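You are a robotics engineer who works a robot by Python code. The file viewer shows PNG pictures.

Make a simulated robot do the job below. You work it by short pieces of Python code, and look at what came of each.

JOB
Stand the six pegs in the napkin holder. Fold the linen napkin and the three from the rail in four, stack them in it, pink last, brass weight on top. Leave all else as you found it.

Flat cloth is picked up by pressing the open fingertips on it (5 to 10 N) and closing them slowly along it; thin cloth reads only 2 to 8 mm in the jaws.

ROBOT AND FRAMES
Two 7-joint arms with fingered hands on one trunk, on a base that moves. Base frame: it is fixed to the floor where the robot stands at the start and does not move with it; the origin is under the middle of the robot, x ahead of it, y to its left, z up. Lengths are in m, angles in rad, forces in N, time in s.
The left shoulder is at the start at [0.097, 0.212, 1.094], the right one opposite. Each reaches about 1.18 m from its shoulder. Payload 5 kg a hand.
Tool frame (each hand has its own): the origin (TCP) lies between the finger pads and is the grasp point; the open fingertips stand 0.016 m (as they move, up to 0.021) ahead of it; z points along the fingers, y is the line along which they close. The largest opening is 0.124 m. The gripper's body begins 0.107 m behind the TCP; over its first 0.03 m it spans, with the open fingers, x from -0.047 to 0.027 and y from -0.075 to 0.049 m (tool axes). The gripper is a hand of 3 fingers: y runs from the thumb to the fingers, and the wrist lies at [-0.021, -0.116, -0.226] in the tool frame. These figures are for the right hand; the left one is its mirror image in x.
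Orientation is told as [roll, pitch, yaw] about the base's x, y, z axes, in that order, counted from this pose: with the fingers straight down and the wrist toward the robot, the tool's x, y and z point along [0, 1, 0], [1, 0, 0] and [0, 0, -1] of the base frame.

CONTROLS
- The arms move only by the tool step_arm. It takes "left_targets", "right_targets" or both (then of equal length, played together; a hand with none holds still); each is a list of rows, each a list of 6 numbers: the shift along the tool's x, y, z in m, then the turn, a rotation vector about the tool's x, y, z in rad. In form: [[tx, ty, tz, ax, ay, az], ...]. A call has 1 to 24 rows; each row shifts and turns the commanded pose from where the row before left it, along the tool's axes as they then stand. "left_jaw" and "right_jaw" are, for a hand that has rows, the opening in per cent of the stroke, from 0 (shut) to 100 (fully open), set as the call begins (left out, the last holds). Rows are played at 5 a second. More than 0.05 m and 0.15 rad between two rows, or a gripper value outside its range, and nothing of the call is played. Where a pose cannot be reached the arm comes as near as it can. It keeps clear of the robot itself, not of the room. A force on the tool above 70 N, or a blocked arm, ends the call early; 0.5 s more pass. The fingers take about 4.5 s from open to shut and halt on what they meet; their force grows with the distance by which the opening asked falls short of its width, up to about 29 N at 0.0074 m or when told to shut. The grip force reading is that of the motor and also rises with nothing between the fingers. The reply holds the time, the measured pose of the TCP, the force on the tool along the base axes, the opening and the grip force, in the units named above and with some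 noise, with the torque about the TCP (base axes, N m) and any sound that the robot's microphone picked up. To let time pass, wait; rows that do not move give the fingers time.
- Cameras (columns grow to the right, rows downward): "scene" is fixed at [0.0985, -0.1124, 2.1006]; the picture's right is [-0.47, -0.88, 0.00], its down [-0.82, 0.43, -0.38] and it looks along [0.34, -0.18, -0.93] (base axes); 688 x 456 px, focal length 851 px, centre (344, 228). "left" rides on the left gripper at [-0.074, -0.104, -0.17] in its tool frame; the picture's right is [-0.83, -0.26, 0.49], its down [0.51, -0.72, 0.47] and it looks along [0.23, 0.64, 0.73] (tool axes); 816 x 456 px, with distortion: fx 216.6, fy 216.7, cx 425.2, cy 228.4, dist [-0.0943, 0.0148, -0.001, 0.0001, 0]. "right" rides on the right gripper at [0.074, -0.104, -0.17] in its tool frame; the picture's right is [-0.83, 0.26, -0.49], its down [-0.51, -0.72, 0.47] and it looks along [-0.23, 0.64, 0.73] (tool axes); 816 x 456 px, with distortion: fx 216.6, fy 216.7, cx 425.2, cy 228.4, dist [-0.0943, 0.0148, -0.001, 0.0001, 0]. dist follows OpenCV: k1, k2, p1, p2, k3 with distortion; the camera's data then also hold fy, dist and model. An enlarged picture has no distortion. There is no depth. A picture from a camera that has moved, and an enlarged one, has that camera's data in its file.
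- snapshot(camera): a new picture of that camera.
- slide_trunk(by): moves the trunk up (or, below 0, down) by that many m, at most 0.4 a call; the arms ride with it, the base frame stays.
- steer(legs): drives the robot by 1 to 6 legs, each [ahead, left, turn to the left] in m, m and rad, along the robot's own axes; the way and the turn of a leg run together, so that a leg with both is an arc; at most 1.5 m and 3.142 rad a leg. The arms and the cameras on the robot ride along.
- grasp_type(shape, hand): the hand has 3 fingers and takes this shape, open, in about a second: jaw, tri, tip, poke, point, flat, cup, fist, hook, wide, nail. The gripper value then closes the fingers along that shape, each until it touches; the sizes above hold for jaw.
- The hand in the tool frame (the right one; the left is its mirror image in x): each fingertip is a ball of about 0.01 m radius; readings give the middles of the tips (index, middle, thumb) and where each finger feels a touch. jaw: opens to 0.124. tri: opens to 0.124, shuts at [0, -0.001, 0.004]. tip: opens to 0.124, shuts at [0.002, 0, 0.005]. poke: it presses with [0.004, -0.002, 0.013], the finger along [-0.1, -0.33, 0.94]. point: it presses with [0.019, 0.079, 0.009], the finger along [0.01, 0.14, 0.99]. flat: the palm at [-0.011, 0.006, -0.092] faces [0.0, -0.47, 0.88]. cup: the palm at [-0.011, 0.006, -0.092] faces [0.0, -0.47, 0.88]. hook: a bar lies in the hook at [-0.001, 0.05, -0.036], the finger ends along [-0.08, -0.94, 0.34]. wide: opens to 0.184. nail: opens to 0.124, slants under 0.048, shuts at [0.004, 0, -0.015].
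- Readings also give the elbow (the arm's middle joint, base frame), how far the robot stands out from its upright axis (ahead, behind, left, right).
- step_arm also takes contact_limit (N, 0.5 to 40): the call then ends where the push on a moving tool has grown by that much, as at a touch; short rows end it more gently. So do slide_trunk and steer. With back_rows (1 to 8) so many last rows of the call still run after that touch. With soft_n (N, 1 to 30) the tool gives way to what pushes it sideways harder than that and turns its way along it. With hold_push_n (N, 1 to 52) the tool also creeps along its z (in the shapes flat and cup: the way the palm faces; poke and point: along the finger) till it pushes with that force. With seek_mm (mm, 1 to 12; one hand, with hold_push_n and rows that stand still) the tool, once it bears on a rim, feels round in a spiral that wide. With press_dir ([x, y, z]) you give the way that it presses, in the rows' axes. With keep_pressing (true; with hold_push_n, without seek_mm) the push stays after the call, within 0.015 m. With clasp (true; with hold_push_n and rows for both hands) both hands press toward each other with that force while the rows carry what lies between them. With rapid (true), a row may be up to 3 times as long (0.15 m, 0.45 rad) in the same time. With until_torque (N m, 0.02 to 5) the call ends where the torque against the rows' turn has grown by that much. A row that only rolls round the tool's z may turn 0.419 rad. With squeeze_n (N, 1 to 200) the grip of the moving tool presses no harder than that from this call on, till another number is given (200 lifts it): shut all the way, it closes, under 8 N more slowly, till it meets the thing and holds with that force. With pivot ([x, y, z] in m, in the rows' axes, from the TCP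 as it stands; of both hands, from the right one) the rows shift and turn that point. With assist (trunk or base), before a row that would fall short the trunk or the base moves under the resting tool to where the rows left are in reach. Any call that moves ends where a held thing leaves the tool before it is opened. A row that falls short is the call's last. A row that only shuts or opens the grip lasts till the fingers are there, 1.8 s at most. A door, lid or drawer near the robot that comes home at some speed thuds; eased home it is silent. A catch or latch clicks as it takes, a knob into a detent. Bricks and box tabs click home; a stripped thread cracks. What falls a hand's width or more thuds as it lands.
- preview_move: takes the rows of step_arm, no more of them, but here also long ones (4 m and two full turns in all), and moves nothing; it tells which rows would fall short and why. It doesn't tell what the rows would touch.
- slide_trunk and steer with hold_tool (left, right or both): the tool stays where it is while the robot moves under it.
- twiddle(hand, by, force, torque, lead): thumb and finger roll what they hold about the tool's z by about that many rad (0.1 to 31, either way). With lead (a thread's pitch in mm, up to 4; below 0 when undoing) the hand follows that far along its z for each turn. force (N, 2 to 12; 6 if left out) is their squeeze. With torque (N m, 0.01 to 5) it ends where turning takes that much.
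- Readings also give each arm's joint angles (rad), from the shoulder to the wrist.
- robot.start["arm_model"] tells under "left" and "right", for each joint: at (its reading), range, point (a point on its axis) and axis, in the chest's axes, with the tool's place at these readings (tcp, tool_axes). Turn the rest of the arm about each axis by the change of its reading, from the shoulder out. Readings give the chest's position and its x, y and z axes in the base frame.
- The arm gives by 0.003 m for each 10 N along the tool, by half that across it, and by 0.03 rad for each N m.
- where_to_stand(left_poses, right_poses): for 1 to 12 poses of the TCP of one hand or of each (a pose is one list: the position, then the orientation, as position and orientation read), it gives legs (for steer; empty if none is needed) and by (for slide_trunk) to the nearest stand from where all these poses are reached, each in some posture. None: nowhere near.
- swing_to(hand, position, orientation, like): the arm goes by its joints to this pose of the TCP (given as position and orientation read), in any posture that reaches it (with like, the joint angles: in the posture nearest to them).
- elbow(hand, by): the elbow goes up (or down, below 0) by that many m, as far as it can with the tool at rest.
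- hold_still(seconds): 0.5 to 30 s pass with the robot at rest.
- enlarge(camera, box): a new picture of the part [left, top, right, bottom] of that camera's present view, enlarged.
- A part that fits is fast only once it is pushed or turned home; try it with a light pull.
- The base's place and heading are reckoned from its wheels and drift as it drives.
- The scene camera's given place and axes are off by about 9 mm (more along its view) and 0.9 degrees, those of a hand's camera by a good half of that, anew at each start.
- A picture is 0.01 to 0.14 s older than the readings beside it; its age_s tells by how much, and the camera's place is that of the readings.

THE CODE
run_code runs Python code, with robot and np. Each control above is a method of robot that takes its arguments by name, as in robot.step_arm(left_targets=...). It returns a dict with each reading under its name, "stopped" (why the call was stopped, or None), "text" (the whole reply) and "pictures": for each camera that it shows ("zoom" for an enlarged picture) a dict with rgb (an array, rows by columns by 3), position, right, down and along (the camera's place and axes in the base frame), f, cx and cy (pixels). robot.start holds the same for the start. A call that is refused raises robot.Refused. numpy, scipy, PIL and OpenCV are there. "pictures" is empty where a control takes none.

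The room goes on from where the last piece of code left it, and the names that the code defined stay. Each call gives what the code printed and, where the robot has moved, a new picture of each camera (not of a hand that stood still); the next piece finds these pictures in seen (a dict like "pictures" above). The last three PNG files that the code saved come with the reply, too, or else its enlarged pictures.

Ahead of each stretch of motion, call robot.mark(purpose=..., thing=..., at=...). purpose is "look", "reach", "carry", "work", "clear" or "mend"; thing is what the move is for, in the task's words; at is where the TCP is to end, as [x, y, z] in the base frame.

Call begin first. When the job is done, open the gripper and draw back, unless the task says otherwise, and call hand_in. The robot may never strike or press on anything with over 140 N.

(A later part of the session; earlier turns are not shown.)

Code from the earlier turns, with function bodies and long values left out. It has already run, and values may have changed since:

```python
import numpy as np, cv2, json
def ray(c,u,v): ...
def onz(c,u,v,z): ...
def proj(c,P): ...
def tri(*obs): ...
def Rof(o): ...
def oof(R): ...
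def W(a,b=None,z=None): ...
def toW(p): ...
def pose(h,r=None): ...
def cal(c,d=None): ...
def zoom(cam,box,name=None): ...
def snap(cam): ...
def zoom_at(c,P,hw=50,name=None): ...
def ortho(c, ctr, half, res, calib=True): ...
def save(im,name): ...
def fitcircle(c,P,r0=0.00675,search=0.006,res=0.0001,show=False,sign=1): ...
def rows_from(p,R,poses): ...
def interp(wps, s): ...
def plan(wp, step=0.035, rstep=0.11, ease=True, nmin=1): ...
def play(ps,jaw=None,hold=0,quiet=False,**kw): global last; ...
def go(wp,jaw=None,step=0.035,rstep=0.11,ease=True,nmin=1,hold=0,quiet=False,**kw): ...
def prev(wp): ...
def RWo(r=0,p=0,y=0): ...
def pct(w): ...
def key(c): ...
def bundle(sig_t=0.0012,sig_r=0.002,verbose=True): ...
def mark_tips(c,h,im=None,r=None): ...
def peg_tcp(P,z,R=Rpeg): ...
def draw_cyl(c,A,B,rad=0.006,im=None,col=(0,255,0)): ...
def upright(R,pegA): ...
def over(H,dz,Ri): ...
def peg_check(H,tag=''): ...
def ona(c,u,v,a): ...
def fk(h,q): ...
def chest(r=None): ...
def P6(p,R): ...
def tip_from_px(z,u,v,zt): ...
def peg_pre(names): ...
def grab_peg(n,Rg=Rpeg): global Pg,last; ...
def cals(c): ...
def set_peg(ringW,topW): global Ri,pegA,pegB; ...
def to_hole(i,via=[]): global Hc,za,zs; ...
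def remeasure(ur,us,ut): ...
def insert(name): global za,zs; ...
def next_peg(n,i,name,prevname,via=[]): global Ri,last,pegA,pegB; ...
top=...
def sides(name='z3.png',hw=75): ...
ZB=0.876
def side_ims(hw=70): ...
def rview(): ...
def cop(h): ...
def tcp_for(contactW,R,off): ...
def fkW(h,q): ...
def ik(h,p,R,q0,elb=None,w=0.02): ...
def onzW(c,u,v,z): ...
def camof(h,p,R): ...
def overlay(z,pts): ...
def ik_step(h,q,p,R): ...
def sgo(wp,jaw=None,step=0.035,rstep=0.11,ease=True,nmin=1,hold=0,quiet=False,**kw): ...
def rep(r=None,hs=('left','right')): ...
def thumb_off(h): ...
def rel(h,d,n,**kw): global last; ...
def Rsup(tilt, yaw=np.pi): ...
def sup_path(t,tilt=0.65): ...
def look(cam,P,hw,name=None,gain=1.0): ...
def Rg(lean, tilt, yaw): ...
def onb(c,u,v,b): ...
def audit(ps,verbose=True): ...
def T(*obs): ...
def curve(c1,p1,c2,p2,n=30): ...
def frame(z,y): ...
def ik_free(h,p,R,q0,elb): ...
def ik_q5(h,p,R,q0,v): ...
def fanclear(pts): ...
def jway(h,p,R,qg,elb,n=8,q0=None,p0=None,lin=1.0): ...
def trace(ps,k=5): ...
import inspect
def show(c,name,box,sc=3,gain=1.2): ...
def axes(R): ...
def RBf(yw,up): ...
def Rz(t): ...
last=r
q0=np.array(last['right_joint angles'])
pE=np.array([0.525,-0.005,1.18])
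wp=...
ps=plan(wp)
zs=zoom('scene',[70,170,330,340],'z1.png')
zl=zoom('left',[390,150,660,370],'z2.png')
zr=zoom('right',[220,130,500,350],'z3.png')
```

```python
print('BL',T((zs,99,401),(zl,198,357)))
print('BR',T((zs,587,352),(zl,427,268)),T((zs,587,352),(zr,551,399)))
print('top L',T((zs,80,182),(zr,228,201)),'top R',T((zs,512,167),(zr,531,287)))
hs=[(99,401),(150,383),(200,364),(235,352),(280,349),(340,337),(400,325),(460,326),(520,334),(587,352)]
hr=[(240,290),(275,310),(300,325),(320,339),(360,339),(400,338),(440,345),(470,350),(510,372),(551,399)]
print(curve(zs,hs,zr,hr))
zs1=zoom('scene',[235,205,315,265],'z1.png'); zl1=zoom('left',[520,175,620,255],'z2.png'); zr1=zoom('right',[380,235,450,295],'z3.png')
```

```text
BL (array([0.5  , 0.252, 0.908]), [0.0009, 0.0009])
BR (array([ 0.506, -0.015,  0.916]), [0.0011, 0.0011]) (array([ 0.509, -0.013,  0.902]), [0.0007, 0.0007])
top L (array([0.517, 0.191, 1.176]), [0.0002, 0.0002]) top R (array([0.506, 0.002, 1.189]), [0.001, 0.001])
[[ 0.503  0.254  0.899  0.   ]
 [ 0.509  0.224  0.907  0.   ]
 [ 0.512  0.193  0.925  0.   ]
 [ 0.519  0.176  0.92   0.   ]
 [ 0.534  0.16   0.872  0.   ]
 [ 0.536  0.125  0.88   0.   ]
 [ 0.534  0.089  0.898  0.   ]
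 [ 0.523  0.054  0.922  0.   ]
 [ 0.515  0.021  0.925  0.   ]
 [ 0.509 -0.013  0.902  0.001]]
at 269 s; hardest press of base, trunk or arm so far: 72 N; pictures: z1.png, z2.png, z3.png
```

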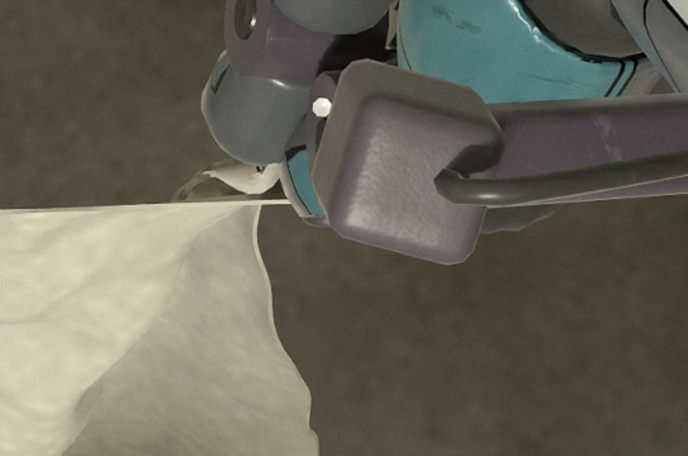

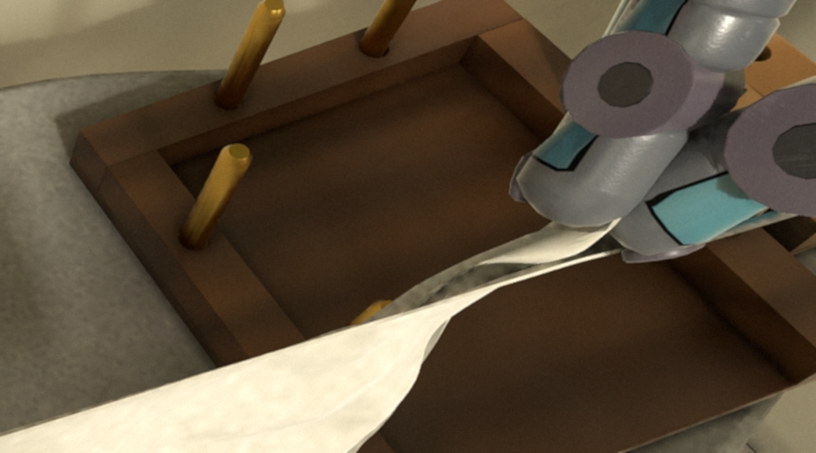

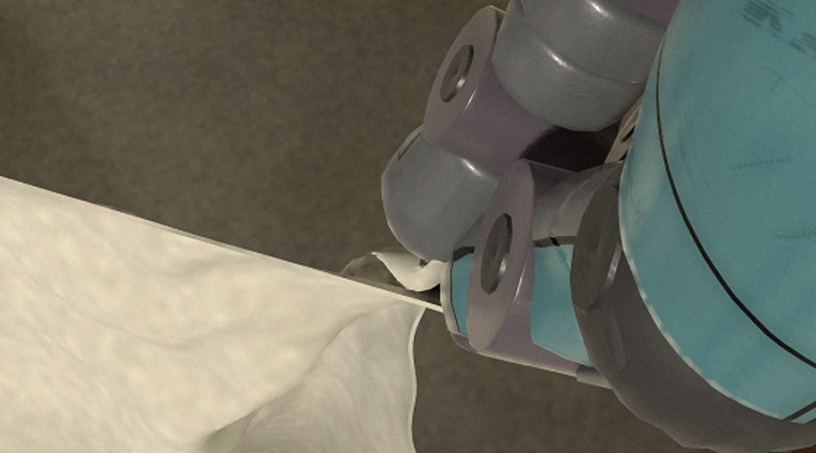

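```python
def hand_spheres(h,op=0.0):
    o=op/2; S=[]
    for x in (0.009,-0.016):
        for t in np.linspace(0,1,7):
            y=(0.010+o)*(1-t)+0.040*t+0.012*np.sin(np.pi*t)*(1+4*o); S.append([x*(1+0.3*t),y,0.005-0.085*t,0.0105+0.003*t])
    for t in np.linspace(0,1,7):
        S.append([0,-(0.011+o)*(1-t)-0.045*t-0.008*np.sin(np.pi*t),0.004-0.085*t,0.0105+0.011*t])
    for z in (-0.10,-0.125,-0.15):
        for y in (-0.04,-0.01,0.02):
            S.append([-0.004,y,z,0.033])
    for t in np.linspace(0,1,4):
        S.append([-0.012-0.009*t,-0.045-0.071*t,-0.155-0.071*t,0.05+0.008*t])
    S.append([0.074,-0.104,-0.17,0.025]); S.append([0.05,-0.11,-0.2,0.02])
    S=np.array(S)
    if h=='left': S[:,0]*=-1
    return S
PEGS=[(0.590,-0.092),(0.670,-0.091),(0.736,-0.149),(0.737,-0.229),(0.674,-0.290),(0.594,-0.291)]
def boxd(P,lo,hi): return np.linalg.norm(np.maximum(0,np.maximum(np.array(lo)-P,P-np.array(hi))),axis=1)
def sphW(h,p,R,op=0.0):
    S=hand_spheres(h,op); return np.array([toW(p+R@s[:3]) for s in S]),S[:,3]
WEIGHT=[0.48,-0.105]
def clear1(h,p,R,op=0.0):
    P,r=sphW(h,p,R,op); d={}
    d['peg']=min((boxd(P,[a,b,0.88],[a,b,0.962])-r-0.005).min() for a,b in PEGS)
    d['wall']=min((boxd(P,[0.52,-0.104,0.87],[0.75,-0.078,0.904])-r).min(),(boxd(P,[0.52,-0.304,0.87],[0.75,-0.276,0.904])-r).min(),(boxd(P,[0.722,-0.304,0.87],[0.75,-0.078,0.904])-r).min())
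    d['wt']=min((boxd(P,[WEIGHT[0],WEIGHT[1],0.87],[WEIGHT[0],WEIGHT[1],0.905])-r-0.01).min(),(boxd(P,[WEIGHT[0]-0.02,WEIGHT[1]-0.02,0.87],[WEIGHT[0]+0.02,WEIGHT[1]+0.02,0.89])-r).min())
    d['iron']=min((boxd(P,[0.47,0.287,0.87],[0.61,0.55,0.95])-r).min(),(boxd(P,[0.51,0.30,0.87],[0.57,0.52,1.01])-r).min())
    d['board']=(boxd(P,[0.435,-0.45,0.84],[0.803,0.75,ZB])-r).min()
    d['rail']=(boxd(P,[0.843,-0.45,1.265],[0.843,0.65,1.265])-r-0.0125).min()
    d['cab']=(boxd(P,[0.605,-0.6,1.40],[0.95,0.9,2.0])-r).min()
    d['back']=(0.94-P[:,0]-r).min()
    return d
def clear(ps,op=0.0):
    for h in ps:
        D=[clear1(h,p,R,op) for p,R in ps[h]]
        print('clear',h,' '.join('%s %.3f@%d'%(k,min(d[k] for d in D),int(np.argmin([d[k] for d in D]))) for k in D[0]),'n',len(D))
    if len(ps)==2:
        m=[]
        for (p,R),(p2,R2) in zip(ps['left'],ps['right']):
            A,ra=sphW('left',p,R,op); B,rb=sphW('right',p2,R2,op)
            m.append((np.linalg.norm(A[:,None]-B[None],axis=2)-ra[:,None]-rb[None]).min())
        print('hands apart %.3f@%d'%(min(m),int(np.argmin(m))))
print(type(ps),type(ps['right']),type(ps['right'][0]),len(ps['right'][0]))
def foldwp(yw,ln,tl):
    return {'left':[(W(0.545,0.207,1.14),Rg(-0.35,-0.05,0)),(W(0.685,0.207,0.995),Rg(-0.3,0.1,0)),(W(0.62,0.215,0.985),Rg(-0.25,0.3,0)),(W(0.57,0.22,0.935),Rg(-0.2,0.45,0)),(W(0.545,0.22,0.902),Rg(-0.2,0.55,0))],
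     'right':[(W(0.545,-0.005,1.14),Rg(0.5,-0.05,-0.15)),(W(0.685,-0.005,0.995),Rg(0.5,0.1,-0.7)),(W(0.62,0.0,0.985),Rg(ln,tl*0.7,yw*0.8)),(W(0.57,0.005,0.935),Rg(ln,tl,yw*0.95)),(W(0.545,0.005,0.902),Rg(ln,tl,yw))]}
for yw,ln,tl in [(-1.3,0.5,0.4),(-1.5,0.6,0.5),(-1.5,0.5,0.1)]:
    ps=plan(foldwp(yw,ln,tl)); print(yw,ln,tl); audit(ps); clear(ps)
```

```text
<class 'dict'> <class 'list'> <class 'tuple'> 2
-1.3 0.5 0.4
audit left fan 0.612 cab 0.092 limit 0.13 elbow end [0.31 0.72 1.1 ] q [ 1.02  0.76 -1.67  2.26 -0.49 -1.38  1.79]
audit right fan -0.023 cab 0.099 limit 0.11 elbow end [ 0.25 -0.41  1.22] q [ 1.17  1.1  -1.57  2.33  0.4  -1.38  2.77]
clear left peg 0.276@7 wall 0.278@13 wt 0.280@13 iron 0.013@13 board 0.006@13 rail 0.153@6 cab 0.073@0 back 0.219@7 n 14
clear right peg 0.022@11 wall 0.014@13 wt 0.037@13 iron 0.254@13 board 0.000@13 rail 0.168@6 cab 0.088@0 back 0.221@6 n 14
hands apart 0.132@6
-1.5 0.6 0.5
audit left fan 0.612 cab 0.091 limit 0.13 elbow end [0.31 0.72 1.1 ] q [ 1.01  0.76 -1.67  2.26 -0.49 -1.38  1.79]
audit right fan -0.032 cab 0.099 limit 0.09 elbow end [ 0.23 -0.42  1.22] q [ 1.13  1.14 -1.53  2.33  0.43 -1.27  2.91]
clear left peg 0.275@7 wall 0.278@15 wt 0.280@15 iron 0.013@15 board 0.006@15 rail 0.154@7 cab 0.072@0 back 0.208@7 n 16
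clear right peg 0.015@12 wall 0.007@15 wt 0.026@15 iron 0.257@15 board -0.001@15 rail 0.168@6 cab 0.087@0 back 0.210@7 n 16
hands apart 0.132@7
-1.5 0.5 0.1
audit left fan 0.612 cab 0.092 limit 0.13 elbow end [0.31 0.72 1.1 ] q [ 1.01  0.76 -1.67  2.26 -0.49 -1.38  1.79]
audit right fan 0.025 cab 0.099 limit 0.11 elbow end [ 0.3  -0.39  1.23] q [ 1.31  1.03 -1.53  2.19  0.97 -1.5   2.73]
clear left peg 0.275@7 wall 0.278@15 wt 0.280@15 iron 0.013@15 board 0.006@15 rail 0.153@6 cab 0.073@0 back 0.213@7 n 16
clear right peg 0.017@14 wall 0.018@15 wt 0.040@15 iron 0.253@15 board 0.004@15 rail 0.168@6 cab 0.087@0 back 0.215@7 n 16
hands apart 0.132@6
at 269 s; hardest press of base, trunk or arm so far: 72 N; pictures: none, as the robot has not moved
```

```python
def pair(c,th,half,z):
    d=np.array([-np.sin(th),np.cos(th)])*half
    return W(c[0]+d[0],c[1]+d[1],z),W(c[0]-d[0],c[1]-d[1],z)
wpT={'left':[],'right':[]}
for t in (0.25,0.5,0.75,1.0):
    c=np.array([0.525,0.101])*(1-t)+np.array([0.622,0.055])*t
    pl,pr_=pair(c,t*np.pi/2,0.106+0.002*t,1.175)
    wpT['left'].append((pl,Rg(-0.35*(1-t),-0.12+0.42*t,0.8*t)))
    wpT['right'].append((pr_,Rg(0.5-0.1*t,-0.1+0.35*t,-0.55*t)))
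ps=plan(wpT); audit(ps); clear(ps)
wpF={'left':wpT['left']+[(W(0.514,0.075,1.14),Rg(0.0,0.3,0.8)),(W(0.514,0.215,0.995),Rg(0.0,0.3,0.7)),(W(0.514,0.15,0.985),Rg(0.15,0.3,0.7)),(W(0.514,0.10,0.935),Rg(0.3,0.3,0.7)),(W(0.514,0.075,0.902),Rg(0.35,0.3,0.7))],
 'right':wpT['right']+[(W(0.73,0.075,1.14),Rg(0.4,0.2,-0.6)),(W(0.73,0.215,0.995),Rg(0.3,0.0,-0.7)),(W(0.73,0.15,0.985),Rg(0.35,-0.05,-0.7)),(W(0.73,0.10,0.935),Rg(0.45,-0.1,-0.7)),(W(0.73,0.075,0.902),Rg(0.5,-0.1,-0.7))]}
ps=plan(wpF); audit(ps); clear(ps); trace(ps,3)
```

```text
audit left fan 0.429 cab 0.027 limit -0.41 elbow end [0.52 0.39 1.31] q [ 1.67  0.02 -1.48  2.07  0.92 -2.42  2.61]
audit right fan 0.087 cab -0.015 limit 0.13 elbow end [ 0.35 -0.38  1.33] q [ 1.66  0.97 -1.41  2.1   0.83 -1.31  1.86]
clear left peg 0.247@9 wall 0.283@9 wt 0.285@9 iron 0.168@0 board 0.279@2 rail 0.247@0 cab 0.065@0 back 0.353@0 n 10
clear right peg 0.197@1 wall 0.253@0 wt 0.258@0 iron 0.314@9 board 0.274@0 rail 0.065@9 cab -0.007@9 back 0.169@9 n 10
hands apart 0.027@9
audit left fan 0.350 cab 0.027 limit -0.41 elbow end [0.49 0.35 1.18] q [ 1.44 -0.09 -1.96  1.75  0.68 -2.32  2.55]
audit right fan 0.087 cab -0.015 limit 0.13 elbow end [ 0.38 -0.32  1.22] q [ 1.38  0.8  -1.5   1.76  0.94 -1.17  1.89]
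clear left peg 0.118@21 wall 0.098@21 wt 0.070@21 iron 0.048@15 board 0.007@21 rail 0.247@0 cab 0.065@0 back 0.353@0 n 22
clear right peg 0.090@21 wall 0.077@21 wt 0.229@21 iron 0.127@15 board 0.002@21 rail 0.066@8 cab -0.007@8 back 0.152@20 n 22
hands apart 0.029@8
l [0.52 0.2  1.18] [ 1.59  0.75 -1.25  2.4   1.04 -1.56  1.74] [[0.41, 0.72, 1.3], [0.42, 0.29, 1.4]]
l [0.5  0.16 1.18] [ 1.66  0.49 -1.36  2.41  0.95 -1.96  2.12] [[0.48, 0.61, 1.31], [0.37, 0.19, 1.39]]
l [0.5  0.1  1.18] [ 1.68  0.19 -1.45  2.26  0.94 -2.28  2.45] [[0.52, 0.48, 1.31], [0.35, 0.07, 1.38]]
l [0.51 0.07 1.15] [ 1.65  0.05 -1.53  2.1   0.89 -2.39  2.63] [[0.52, 0.41, 1.29], [0.36, 0.0, 1.33]]
l [0.51 0.14 1.07] [ 1.6   0.22 -1.67  2.23  0.77 -2.28  2.63] [[0.51, 0.49, 1.27], [0.35, 0.08, 1.26]]
l [0.51 0.21 1.  ] [ 1.58  0.38 -1.85  2.31  0.6  -2.14  2.61] [[0.49, 0.57, 1.25], [0.35, 0.15, 1.19]]
l [0.51 0.13 0.97] [ 1.52  0.1  -1.88  2.03  0.68 -2.3   2.59] [[0.51, 0.43, 1.22], [0.35, 0.03, 1.13]]
l [0.51 0.08 0.9 ] [ 1.44 -0.09 -1.96  1.75  0.68 -2.32  2.55] [[0.49, 0.35, 1.18], [0.36, -0.06, 1.06]]
r [ 0.54 -0.01  1.17] [ 1.65  1.41 -1.38  2.38  1.28 -0.97  1.28] [[0.16, -0.47, 1.35], [0.44, -0.13, 1.37]]
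r [ 0.63 -0.    1.18] [ 1.66  1.25 -1.39  2.25  1.11 -1.08  1.48] [[0.23, -0.45, 1.34], [0.5, -0.1, 1.37]]
r [0.7  0.03 1.18] [ 1.66  1.08 -1.4   2.15  0.93 -1.21  1.7 ] [[0.31, -0.41, 1.33], [0.55, -0.04, 1.37]]
r [0.73 0.07 1.15] [ 1.64  0.92 -1.43  2.08  0.83 -1.35  1.91] [[0.37, -0.36, 1.32], [0.58, 0.03, 1.35]]
r [0.73 0.14 1.07] [ 1.59  0.73 -1.49  1.97  0.82 -1.46  2.01] [[0.42, -0.3, 1.29], [0.6, 0.11, 1.29]]
r [0.73 0.21 1.  ] [ 1.54  0.54 -1.54  1.81  0.84 -1.53  2.08] [[0.47, -0.22, 1.26], [0.63, 0.2, 1.23]]
r [0.73 0.13 0.97] [ 1.48  0.7  -1.51  1.81  0.91 -1.38  1.97] [[0.42, -0.28, 1.24], [0.64, 0.1, 1.2]]
r [0.73 0.08 0.9 ] [ 1.38  0.8  -1.5   1.76  0.94 -1.17  1.89] [[0.38, -0.32, 1.22], [0.65, 0.02, 1.14]]
at 269 s; hardest press of base, trunk or arm so far: 72 N; pictures: none, as the robot has not moved
```

```python
print([ (j['range']) for j in robot.start['arm_model']['left']['joints']] if 'joints' in robot.start['arm_model']['left'] else robot.start['arm_model']['left'].keys())
def mk(Lend,Rend,zt=1.168):
    wp={'left':[],'right':[]}
    L0=np.array([-0.35,-0.12,0]); R0=np.array([0.5,-0.1,0])
    for t in (0.25,0.5,0.75,1.0):
        c=np.array([0.525,0.101])*(1-t)+np.array([0.617,0.06])*t
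        pl,pr_=pair(c,t*np.pi/2,0.106+0.002*t,zt)
        wp['left'].append((pl,Rg(*(L0*(1-t)+np.array(Lend)*t))))
        wp['right'].append((pr_,Rg(*(R0*(1-t)+np.array(Rend)*t))))
    return wp
for Lend,Rend in [((-0.3,0.1,0.3),(0.6,0.35,-0.5)),((-0.2,0.0,0.2),(0.7,0.3,-0.5)),((-0.45,0.1,0.5),(0.5,0.5,-0.4))]:
    wp=mk(Lend,Rend); ps=plan(wp); print(Lend,Rend); audit(ps); clear(ps)
```

```text
dict_keys(['at', 'range', 'point', 'axis', 'slides', 'tcp', 'tool_axes'])
(-0.3, 0.1, 0.3) (0.6, 0.35, -0.5)
audit left fan 0.500 cab 0.051 limit 0.07 elbow end [0.51 0.53 1.29] q [ 1.63  0.29 -1.4   2.29  0.81 -1.91  2.17]
audit right fan 0.074 cab 0.028 limit 0.13 elbow end [ 0.31 -0.41  1.31] q [ 1.56  1.07 -1.38  2.15  0.72 -1.01  1.91]
clear left peg 0.244@7 wall 0.283@7 wt 0.285@7 iron 0.166@1 board 0.271@2 rail 0.246@0 cab 0.067@0 back 0.352@0 n 8
clear right peg 0.192@1 wall 0.248@2 wt 0.257@0 iron 0.305@7 board 0.268@7 rail 0.077@7 cab 0.033@6 back 0.177@7 n 8
hands apart 0.052@7
(-0.2, 0.0, 0.2) (0.7, 0.3, -0.5)
audit left fan 0.495 cab 0.035 limit 0.09 elbow end [0.51 0.52 1.31] q [ 1.67  0.28 -1.4   2.23  0.93 -1.89  2.04]
audit right fan 0.072 cab 0.022 limit 0.13 elbow end [ 0.3  -0.41  1.31] q [ 1.55  1.09 -1.38  2.11  0.83 -0.91  1.88]
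clear left peg 0.243@7 wall 0.281@7 wt 0.286@7 iron 0.166@1 board 0.271@2 rail 0.245@0 cab 0.066@0 back 0.351@0 n 8
clear right peg 0.192@1 wall 0.248@2 wt 0.257@0 iron 0.306@7 board 0.267@7 rail 0.075@7 cab 0.027@6 back 0.173@7 n 8
hands apart 0.050@7
(-0.45, 0.1, 0.5) (0.5, 0.5, -0.4)
audit left fan 0.527 cab 0.075 limit 0.06 elbow end [0.5  0.54 1.27] q [ 1.57  0.31 -1.35  2.3   0.83 -1.91  2.37]
audit right fan 0.062 cab 0.057 limit 0.13 elbow end [ 0.3  -0.41  1.29] q [ 1.49  1.08 -1.38  2.21  0.43 -1.01  1.91]
clear left peg 0.245@7 wall 0.283@7 wt 0.285@7 iron 0.165@1 board 0.269@7 rail 0.246@0 cab 0.067@0 back 0.352@0 n 8
clear right peg 0.193@1 wall 0.249@1 wt 0.257@0 iron 0.303@7 board 0.270@2 rail 0.085@7 cab 0.056@4 back 0.184@7 n 8
hands apart 0.027@7
at 269 s; hardest press of base, trunk or arm so far: 72 N; pictures: none, as the robot has not moved
```

```python
print(robot.start['arm_model']['left']['range'])
PH=np.radians(72); dF=np.array([np.cos(PH),np.sin(PH)]); C0=np.array([0.610,0.05])
def mk(Lend,Rend,zt=1.17):
    wp={'left':[],'right':[]}
    L0=np.array([-0.35,-0.12,0]); R0=np.array([0.5,-0.1,0])
    for t in (0.25,0.5,0.75,1.0):
        c=np.array([0.525,0.101])*(1-t)+C0*t
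        pl,pr_=pair(c,t*PH,0.106+0.002*t,zt)
        wp['left'].append((pl,Rg(*(L0*(1-t)+np.array(Lend)*t))))
        wp['right'].append((pr_,Rg(*(R0*(1-t)+np.array(Rend)*t))))
    return wp
wpT=mk((-0.35,0.1,0.35),(0.65,0.35,-0.8))
ps=plan(wpT); audit(ps); clear(ps)
def fw(lst,half=0.108,c0=None):
    c0=C0 if c0 is None else c0
    wp={'left':[],'right':[]}
    for s,z,L,R in lst:
        pl,pr_=pair(c0+dF*s,PH,half,z); wp['left'].append((pl,Rg(*L))); wp['right'].append((pr_,Rg(*R)))
    return wp
wpF=fw([(0.02,1.138,(-0.35,0.1,0.35),(0.6,0.3,-0.85)),(0.16,0.995,(-0.3,0.2,0.5),(0.5,0.1,-0.95)),(0.095,0.985,(-0.25,0.2,0.45),(0.5,0.05,-1.0)),(0.045,0.935,(-0.2,0.2,0.4),(0.55,0.0,-1.1)),(0.02,0.902,(-0.15,0.2,0.35),(0.55,0.0,-1.15))])
allw={h:wpT[h]+wpF[h] for h in wpT}
ps=plan(allw); audit(ps); clear(ps); trace(ps,3)
```

```text
[[-1.15192, 2.96706], [-0.40143, 2.56563], [-2.56563, 2.56563], [0.03491, 2.51327], [-2.86234, 2.86234], [-2.00713, 2.00713], [-3.00197, 3.00197]]
audit left fan 0.529 cab 0.063 limit 0.08 elbow end [0.5  0.56 1.28] q [ 1.61  0.36 -1.37  2.34  0.82 -1.9   2.21]
audit right fan 0.077 cab 0.009 limit 0.13 elbow end [ 0.28 -0.42  1.32] q [ 1.59  1.13 -1.38  2.15  0.89 -1.11  2.06]
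clear left peg 0.260@7 wall 0.296@7 wt 0.299@7 iron 0.167@1 board 0.273@2 rail 0.245@0 cab 0.066@0 back 0.351@0 n 8
clear right peg 0.191@2 wall 0.247@3 wt 0.256@0 iron 0.328@0 board 0.268@7 rail 0.093@7 cab 0.011@7 back 0.190@7 n 8
hands apart 0.087@7
audit left fan 0.475 cab 0.063 limit 0.08 elbow end [0.46 0.54 1.15] q [ 1.33  0.33 -1.8   2.15  0.26 -1.83  2.21]
audit right fan 0.076 cab 0.009 limit 0.13 elbow end [ 0.37 -0.33  1.23] q [ 1.4   0.83 -1.51  1.77  1.03 -1.31  2.23]
clear left peg 0.184@19 wall 0.164@19 wt 0.170@19 iron 0.019@13 board 0.009@19 rail 0.245@0 cab 0.067@0 back 0.341@13 n 20
clear right peg 0.040@19 wall 0.037@19 wt 0.210@19 iron 0.176@13 board 0.003@19 rail 0.082@13 cab 0.011@6 back 0.138@13 n 20
hands apart 0.086@7
l [0.52 0.2  1.18] [ 1.57  0.76 -1.24  2.4   1.04 -1.52  1.72] [[0.41, 0.73, 1.29], [0.43, 0.3, 1.39]]
l [0.5  0.16 1.17] [ 1.59  0.6  -1.31  2.43  0.91 -1.72  1.98] [[0.45, 0.66, 1.29], [0.39, 0.24, 1.38]]
l [0.51 0.08 1.17] [ 1.61  0.36 -1.37  2.34  0.82 -1.9   2.21] [[0.5, 0.56, 1.28], [0.37, 0.14, 1.38]]
l [0.53 0.14 1.09] [ 1.52  0.52 -1.49  2.38  0.65 -1.8   2.2 ] [[0.46, 0.63, 1.25], [0.38, 0.19, 1.3]]
l [0.55 0.21 1.02] [ 1.44  0.67 -1.59  2.37  0.47 -1.7   2.2 ] [[0.42, 0.69, 1.22], [0.4, 0.25, 1.22]]
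l [0.54 0.18 0.99] [ 1.4   0.56 -1.66  2.32  0.38 -1.77  2.22] [[0.44, 0.64, 1.19], [0.38, 0.2, 1.18]]
l [0.52 0.11 0.92] [ 1.34  0.36 -1.78  2.18  0.27 -1.82  2.22] [[0.46, 0.56, 1.15], [0.36, 0.13, 1.11]]
l [0.51 0.1  0.9 ] [ 1.33  0.33 -1.8   2.15  0.26 -1.83  2.21] [[0.46, 0.54, 1.15], [0.35, 0.12, 1.1]]
r [ 0.54 -0.01  1.17] [ 1.64  1.42 -1.39  2.38  1.27 -0.95  1.31] [[0.16, -0.47, 1.35], [0.44, -0.13, 1.37]]
r [ 0.64 -0.01  1.17] [ 1.62  1.29 -1.39  2.26  1.05 -1.02  1.68] [[0.22, -0.45, 1.34], [0.49, -0.11, 1.36]]
r [0.71 0.02 1.17] [ 1.59  1.13 -1.38  2.15  0.89 -1.11  2.06] [[0.28, -0.42, 1.32], [0.55, -0.07, 1.34]]
r [0.73 0.08 1.09] [ 1.57  0.92 -1.44  2.04  0.87 -1.29  2.18] [[0.36, -0.36, 1.29], [0.59, 0.02, 1.3]]
r [0.75 0.14 1.02] [ 1.53  0.71 -1.49  1.86  0.88 -1.37  2.24] [[0.42, -0.29, 1.26], [0.64, 0.1, 1.24]]
r [0.74 0.11 0.99] [ 1.5   0.73 -1.5   1.82  0.96 -1.39  2.22] [[0.42, -0.3, 1.26], [0.65, 0.08, 1.22]]
r [0.72 0.05 0.92] [ 1.41  0.83 -1.5   1.78  1.03 -1.32  2.22] [[0.38, -0.33, 1.23], [0.65, 0.01, 1.16]]
r [0.72 0.04 0.9 ] [ 1.4   0.83 -1.51  1.77  1.03 -1.31  2.23] [[0.37, -0.33, 1.23], [0.65, 0.0, 1.14]]
at 269 s; hardest press of base, trunk or arm so far: 72 N; pictures: none, as the robot has not moved
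```

```python
wpT=mk((-0.35,0.1,0.35),(0.65,0.48,-0.7))
clear(plan(wpT))
robot.mark(purpose='work',thing='linen napkin, first fold',at=list(wpT['left'][-1][0]))
sgo(wpT,nmin=16,hold=3)
print(last['left_gripper_force'],last['right_gripper_force'])
zs=zoom('scene',[90,120,330,320],'z1.png'); zl=zoom('left',[330,130,620,400],'z2.png'); zr=zoom('right',[220,150,500,400],'z3.png')
```

```text
clear left peg 0.260@6 wall 0.296@6 wt 0.299@6 iron 0.167@1 board 0.273@2 rail 0.245@0 cab 0.067@0 back 0.351@0 n 7
clear right peg 0.191@1 wall 0.248@2 wt 0.256@0 iron 0.328@0 board 0.269@6 rail 0.097@6 cab 0.036@6 back 0.194@6 n 7
hands apart 0.081@6
audit left fan 0.529 cab 0.064 limit 0.08 elbow end [0.5  0.56 1.28] q [ 1.61  0.36 -1.37  2.34  0.82 -1.9   2.21]
audit right fan 0.058 cab 0.030 limit 0.12 elbow end [ 0.26 -0.43  1.31] q [ 1.52  1.17 -1.37  2.2   0.65 -0.98  2.08]
l W [0.508 0.084 1.169] rpy [-0.363  0.018  0.33 ] F [ 2.2 -0.1 -0.1] Tb -0.04 open 0.0 g 28.8 elb [0.5  0.56 1.35] t 272.5
r W [0.712 0.017 1.171] rpy [ 0.785 -0.007 -0.541] F [-2.6  0.6  0.2] Tb 0.05 open 0.0 g 29.2 elb [ 0.26 -0.43  1.31] t 272.5
28.8 29.2
at 274 s; hardest press of base, trunk or arm so far: 72 N; pictures: scene, right, left, z1.png, z2.png, z3.png
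```

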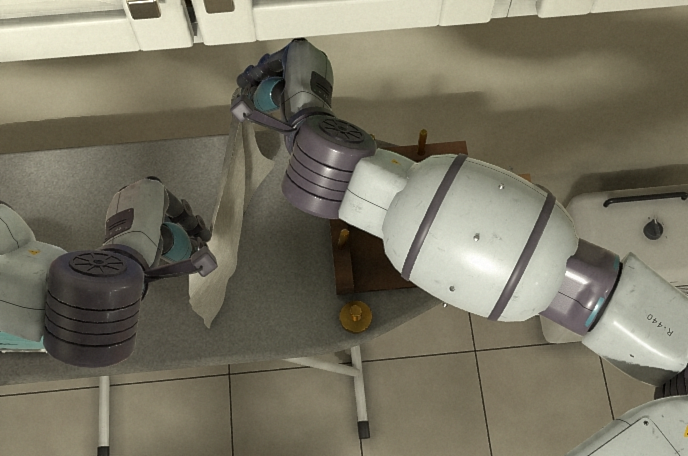

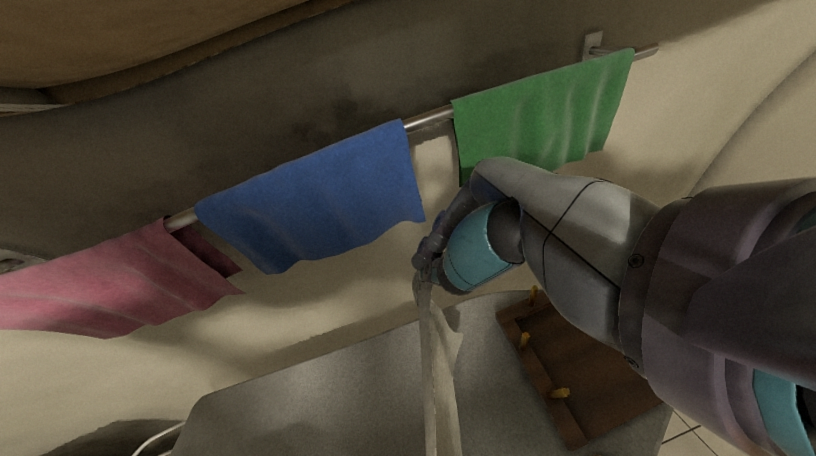

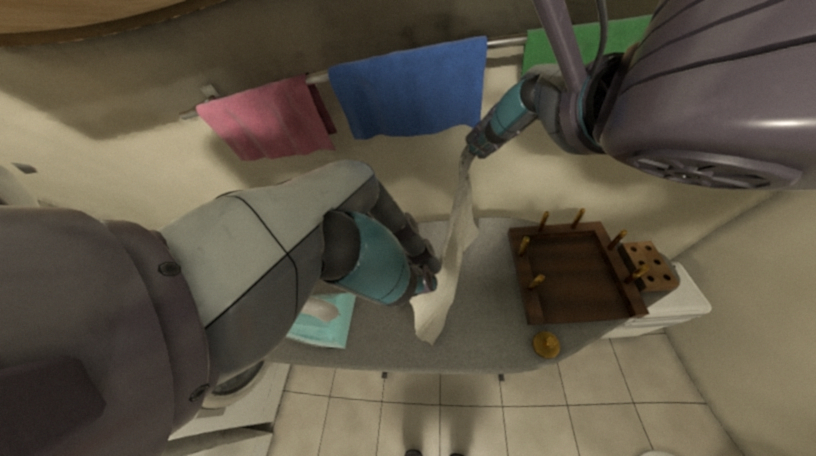

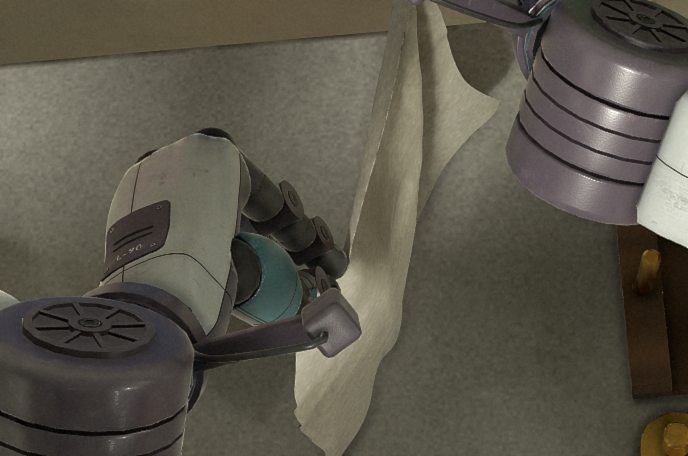

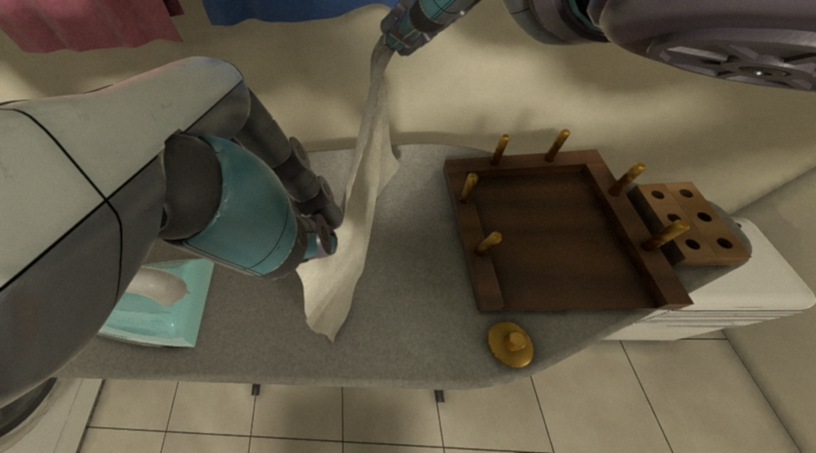

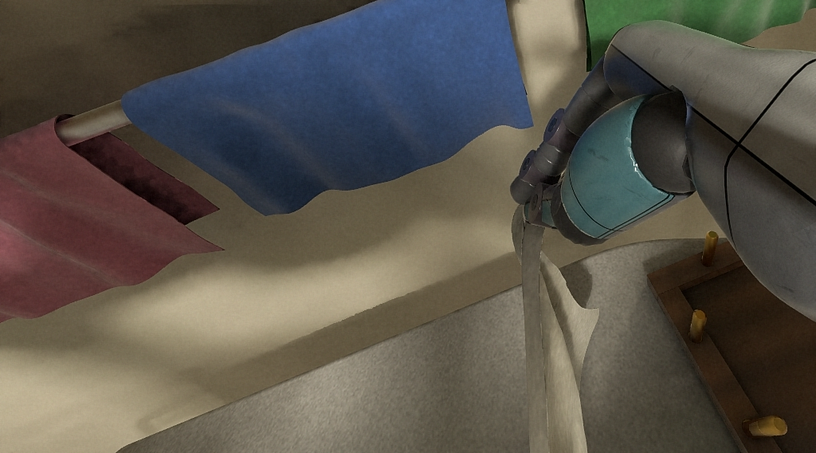

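```python
print('BR',T((zs,500,101),(zl,399,152)),T((zs,500,101),(zr,599,309)))
s0=snap('scene'); l0=snap('left'); r0=snap('right')
print('BL',T((s0,208,328),(l0,432,346)))
railL=zoom('left',[180,10,540,190],'z1.png'); railR=zoom('right',[130,30,660,330],'z2.png')
zz=zoom('left',[440,120,510,190],'z3.png')
```

```text
BR (array([0.692, 0.   , 0.997]), [0.0115, 0.0115]) (array([ 0.734, -0.004,  0.899]), [0.0013, 0.0013])
BL (array([0.483, 0.112, 0.89 ]), [0.0015, 0.0015])
at 279 s; hardest press of base, trunk or arm so far: 72 N; pictures: z1.png, z2.png, z3.png
```

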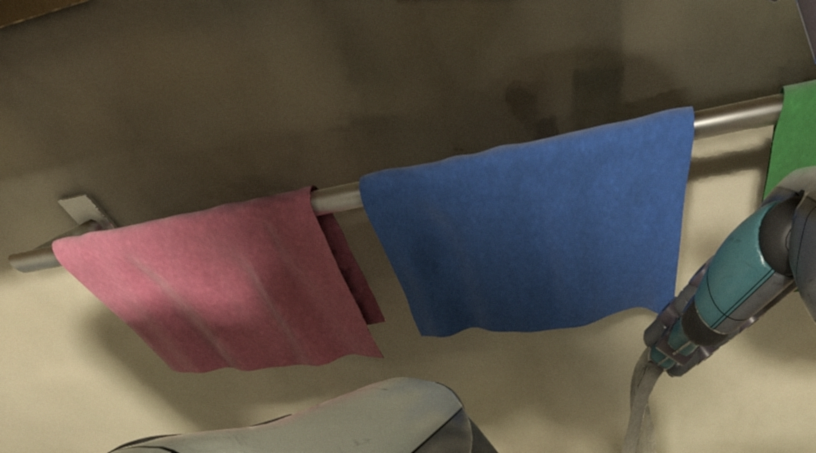

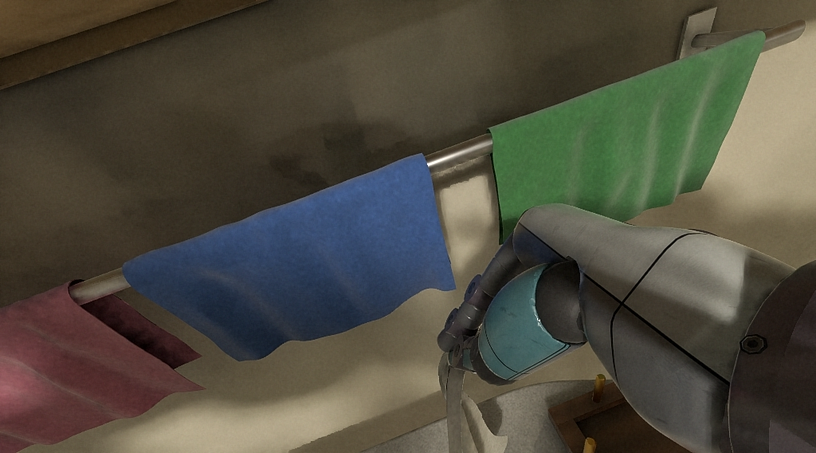

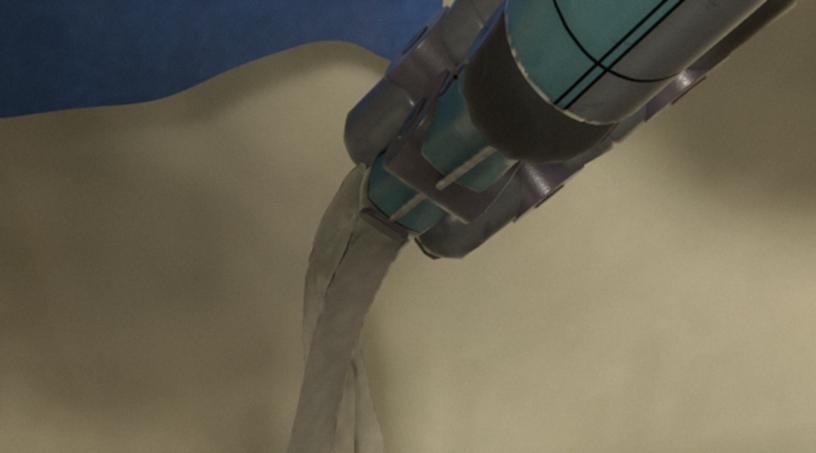

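```python
wp1=fw([(0.025,1.147,(-0.35,0.1,0.35),(0.62,0.42,-0.78)),(0.07,1.11,(-0.33,0.13,0.4),(0.58,0.3,-0.85)),(0.175,1.0,(-0.3,0.2,0.5),(0.5,0.1,-0.95))],half=0.107)
ps=plan(wp1); clear(ps)
robot.mark(purpose='work',thing='linen napkin, first fold',at=list(wp1['left'][-1][0]))
sgo(wp1,nmin=14,hold=1)
print(last['left_gripper_force'],last['right_gripper_force'])
top('scene',(0.62,0.10),(0.2,0.2),name='z1.png'); top('left',(0.62,0.10),(0.2,0.2),name='z2.png'); top('right',(0.62,0.10),(0.2,0.2),name='z3.png')
```

```text
clear left peg 0.258@1 wall 0.289@2 wt 0.296@1 iron 0.007@8 board 0.104@8 rail 0.266@3 cab 0.103@0 back 0.335@8 n 9
clear right peg 0.194@4 wall 0.215@6 wt 0.329@1 iron 0.170@8 board 0.100@8 rail 0.076@8 cab 0.037@0 back 0.133@8 n 9
hands apart 0.073@1
audit left fan 0.532 cab 0.024 limit 0.12 elbow end [0.41 0.72 1.27] q [ 1.57  0.74 -1.77  2.36  0.46 -1.58  2.29]
audit right fan 0.059 cab 0.031 limit 0.31 elbow end [ 0.45 -0.24  1.24] q [ 1.51  0.6  -1.47  1.77  0.89 -1.42  2.24]
l W [0.561 0.249 1.   ] rpy [-0.356 -0.03   0.476] F [0.7 0.2 0.1] Tb 0.05 open 0.0 g 29.4 elb [0.41 0.72 1.27] t 282.8
r W [0.765 0.184 1.   ] rpy [ 0.396  0.333 -0.848] F [-0.3 -0.   0.1] Tb -0.03 open 0.0 g 28.9 elb [ 0.45 -0.25  1.25] t 282.8
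29.4 28.9
at 283 s; hardest press of base, trunk or arm so far: 72 N; pictures: scene, right, left, z1.png, z2.png, z3.png
```

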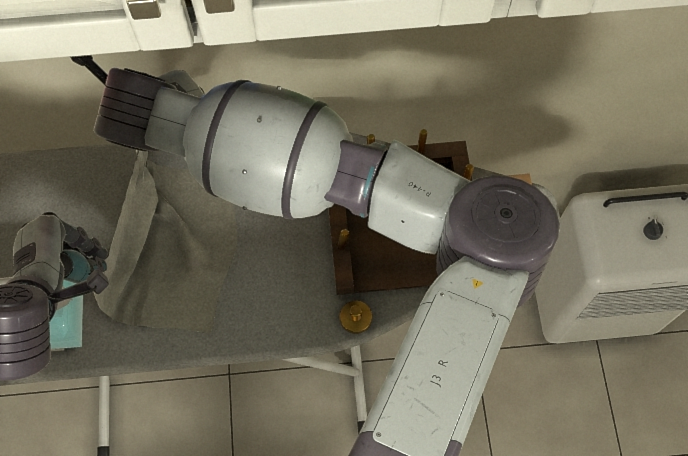

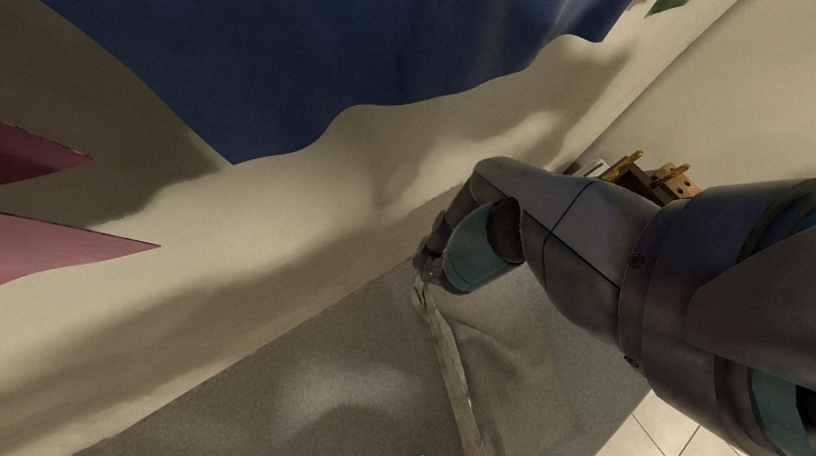

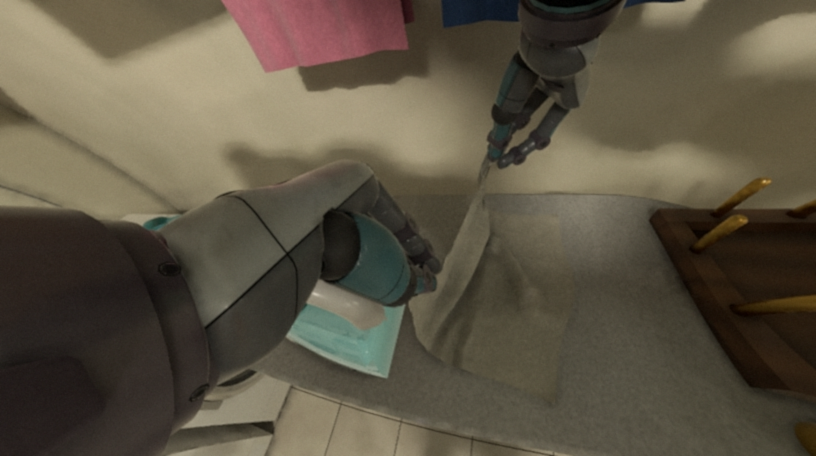

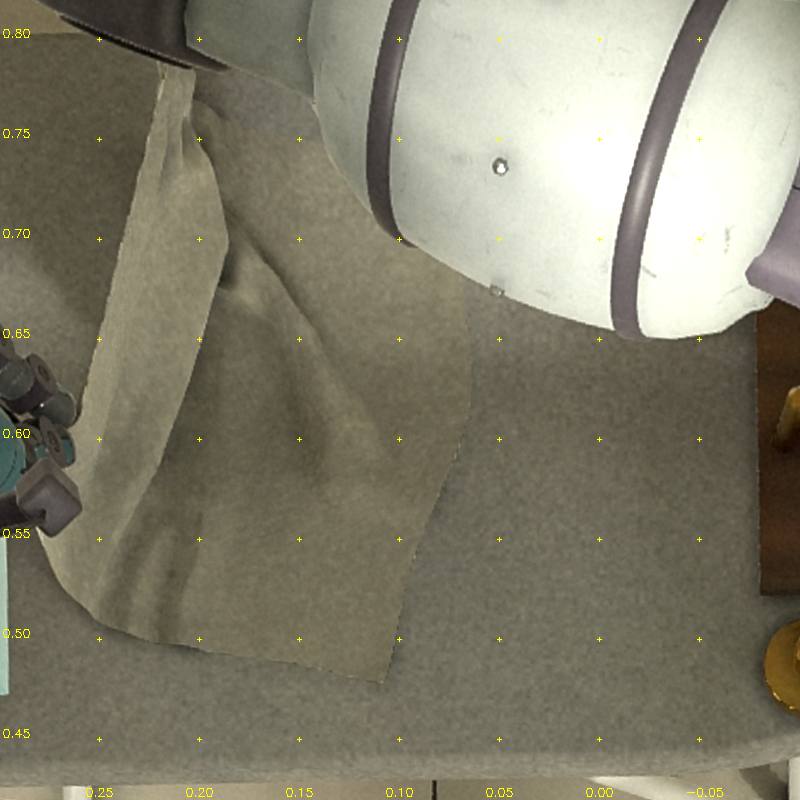

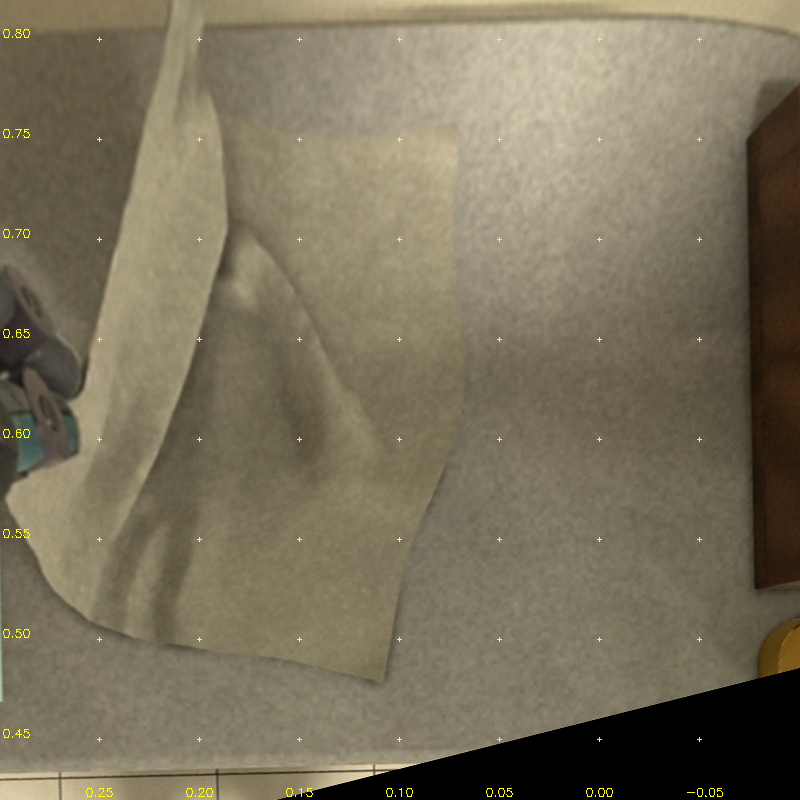

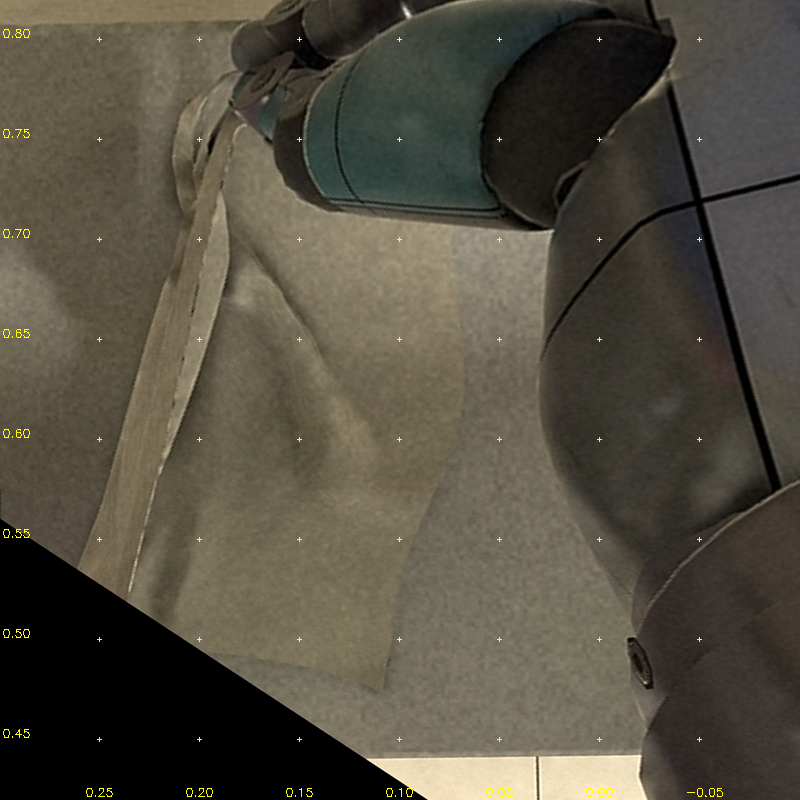

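```python
wp2={'left':[(W(0.556,0.243,0.997),Rg(-0.3,0.2,0.5)),(W(0.535,0.19,0.985),Rg(-0.25,0.2,0.47)),(W(0.519,0.145,0.94),Rg(-0.18,0.22,0.42)),(W(0.514,0.121,0.903),Rg(-0.12,0.25,0.38))],
     'right':[(W(0.765,0.218,0.968),Rg(0.5,0.08,-0.97)),(W(0.75,0.17,0.98),Rg(0.5,0.05,-1.02)),(W(0.736,0.122,0.94),Rg(0.55,0.0,-1.1)),(W(0.732,0.098,0.904),Rg(0.55,-0.05,-1.15))]}
print([round(np.linalg.norm(a[0]-b[0]),3) for a,b in zip(wp2['left'],wp2['right'])])
ps=plan(wp2,step=0.02); clear(ps)
robot.mark(purpose='work',thing='linen napkin, first fold',at=list(wp2['left'][-1][0]))
sgo(wp2,step=0.02,nmin=16,hold=1)
print(last['left_gripper_force'],last['right_gripper_force'])
top('scene',(0.62,0.14),(0.2,0.16),name='z1.png'); top('left',(0.62,0.14),(0.2,0.16),name='z2.png'); top('right',(0.62,0.14),(0.2,0.16),name='z3.png')
```

```text
[np.float64(0.212), np.float64(0.216), np.float64(0.218), np.float64(0.219)]
clear left peg 0.202@11 wall 0.182@11 wt 0.186@11 iron 0.007@0 board 0.010@11 rail 0.275@0 cab 0.224@0 back 0.337@0 n 12
clear right peg 0.094@11 wall 0.092@11 wt 0.247@11 iron 0.143@2 board 0.006@11 rail 0.079@0 cab 0.120@0 back 0.133@1 n 12
hands apart 0.088@2
audit left fan 0.484 cab 0.127 limit 0.14 elbow end [0.48 0.54 1.19] q [ 1.45  0.31 -1.93  2.17  0.3  -1.86  2.35]
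audit right fan 0.164 cab 0.084 limit 0.56 elbow end [ 0.41 -0.29  1.21] q [ 1.4   0.71 -1.47  1.69  1.06 -1.39  2.25]
l W [0.514 0.122 0.903] rpy [-0.201 -0.192  0.387] F [ 0.7  0.3 -0.4] Tb -0.02 open 0.0 g 29.0 elb [0.48 0.53 1.19] t 286.8
r W [0.731 0.098 0.904] rpy [ 0.188  0.522 -1.119] F [-0.8 -0.1 -0.1] Tb -0.08 open 0.0 g 29.3 elb [ 0.41 -0.29  1.21] t 286.8
29.0 29.3
at 289 s; hardest press of base, trunk or arm so far: 72 N; pictures: scene, right, left, z1.png, z2.png, z3.png
```

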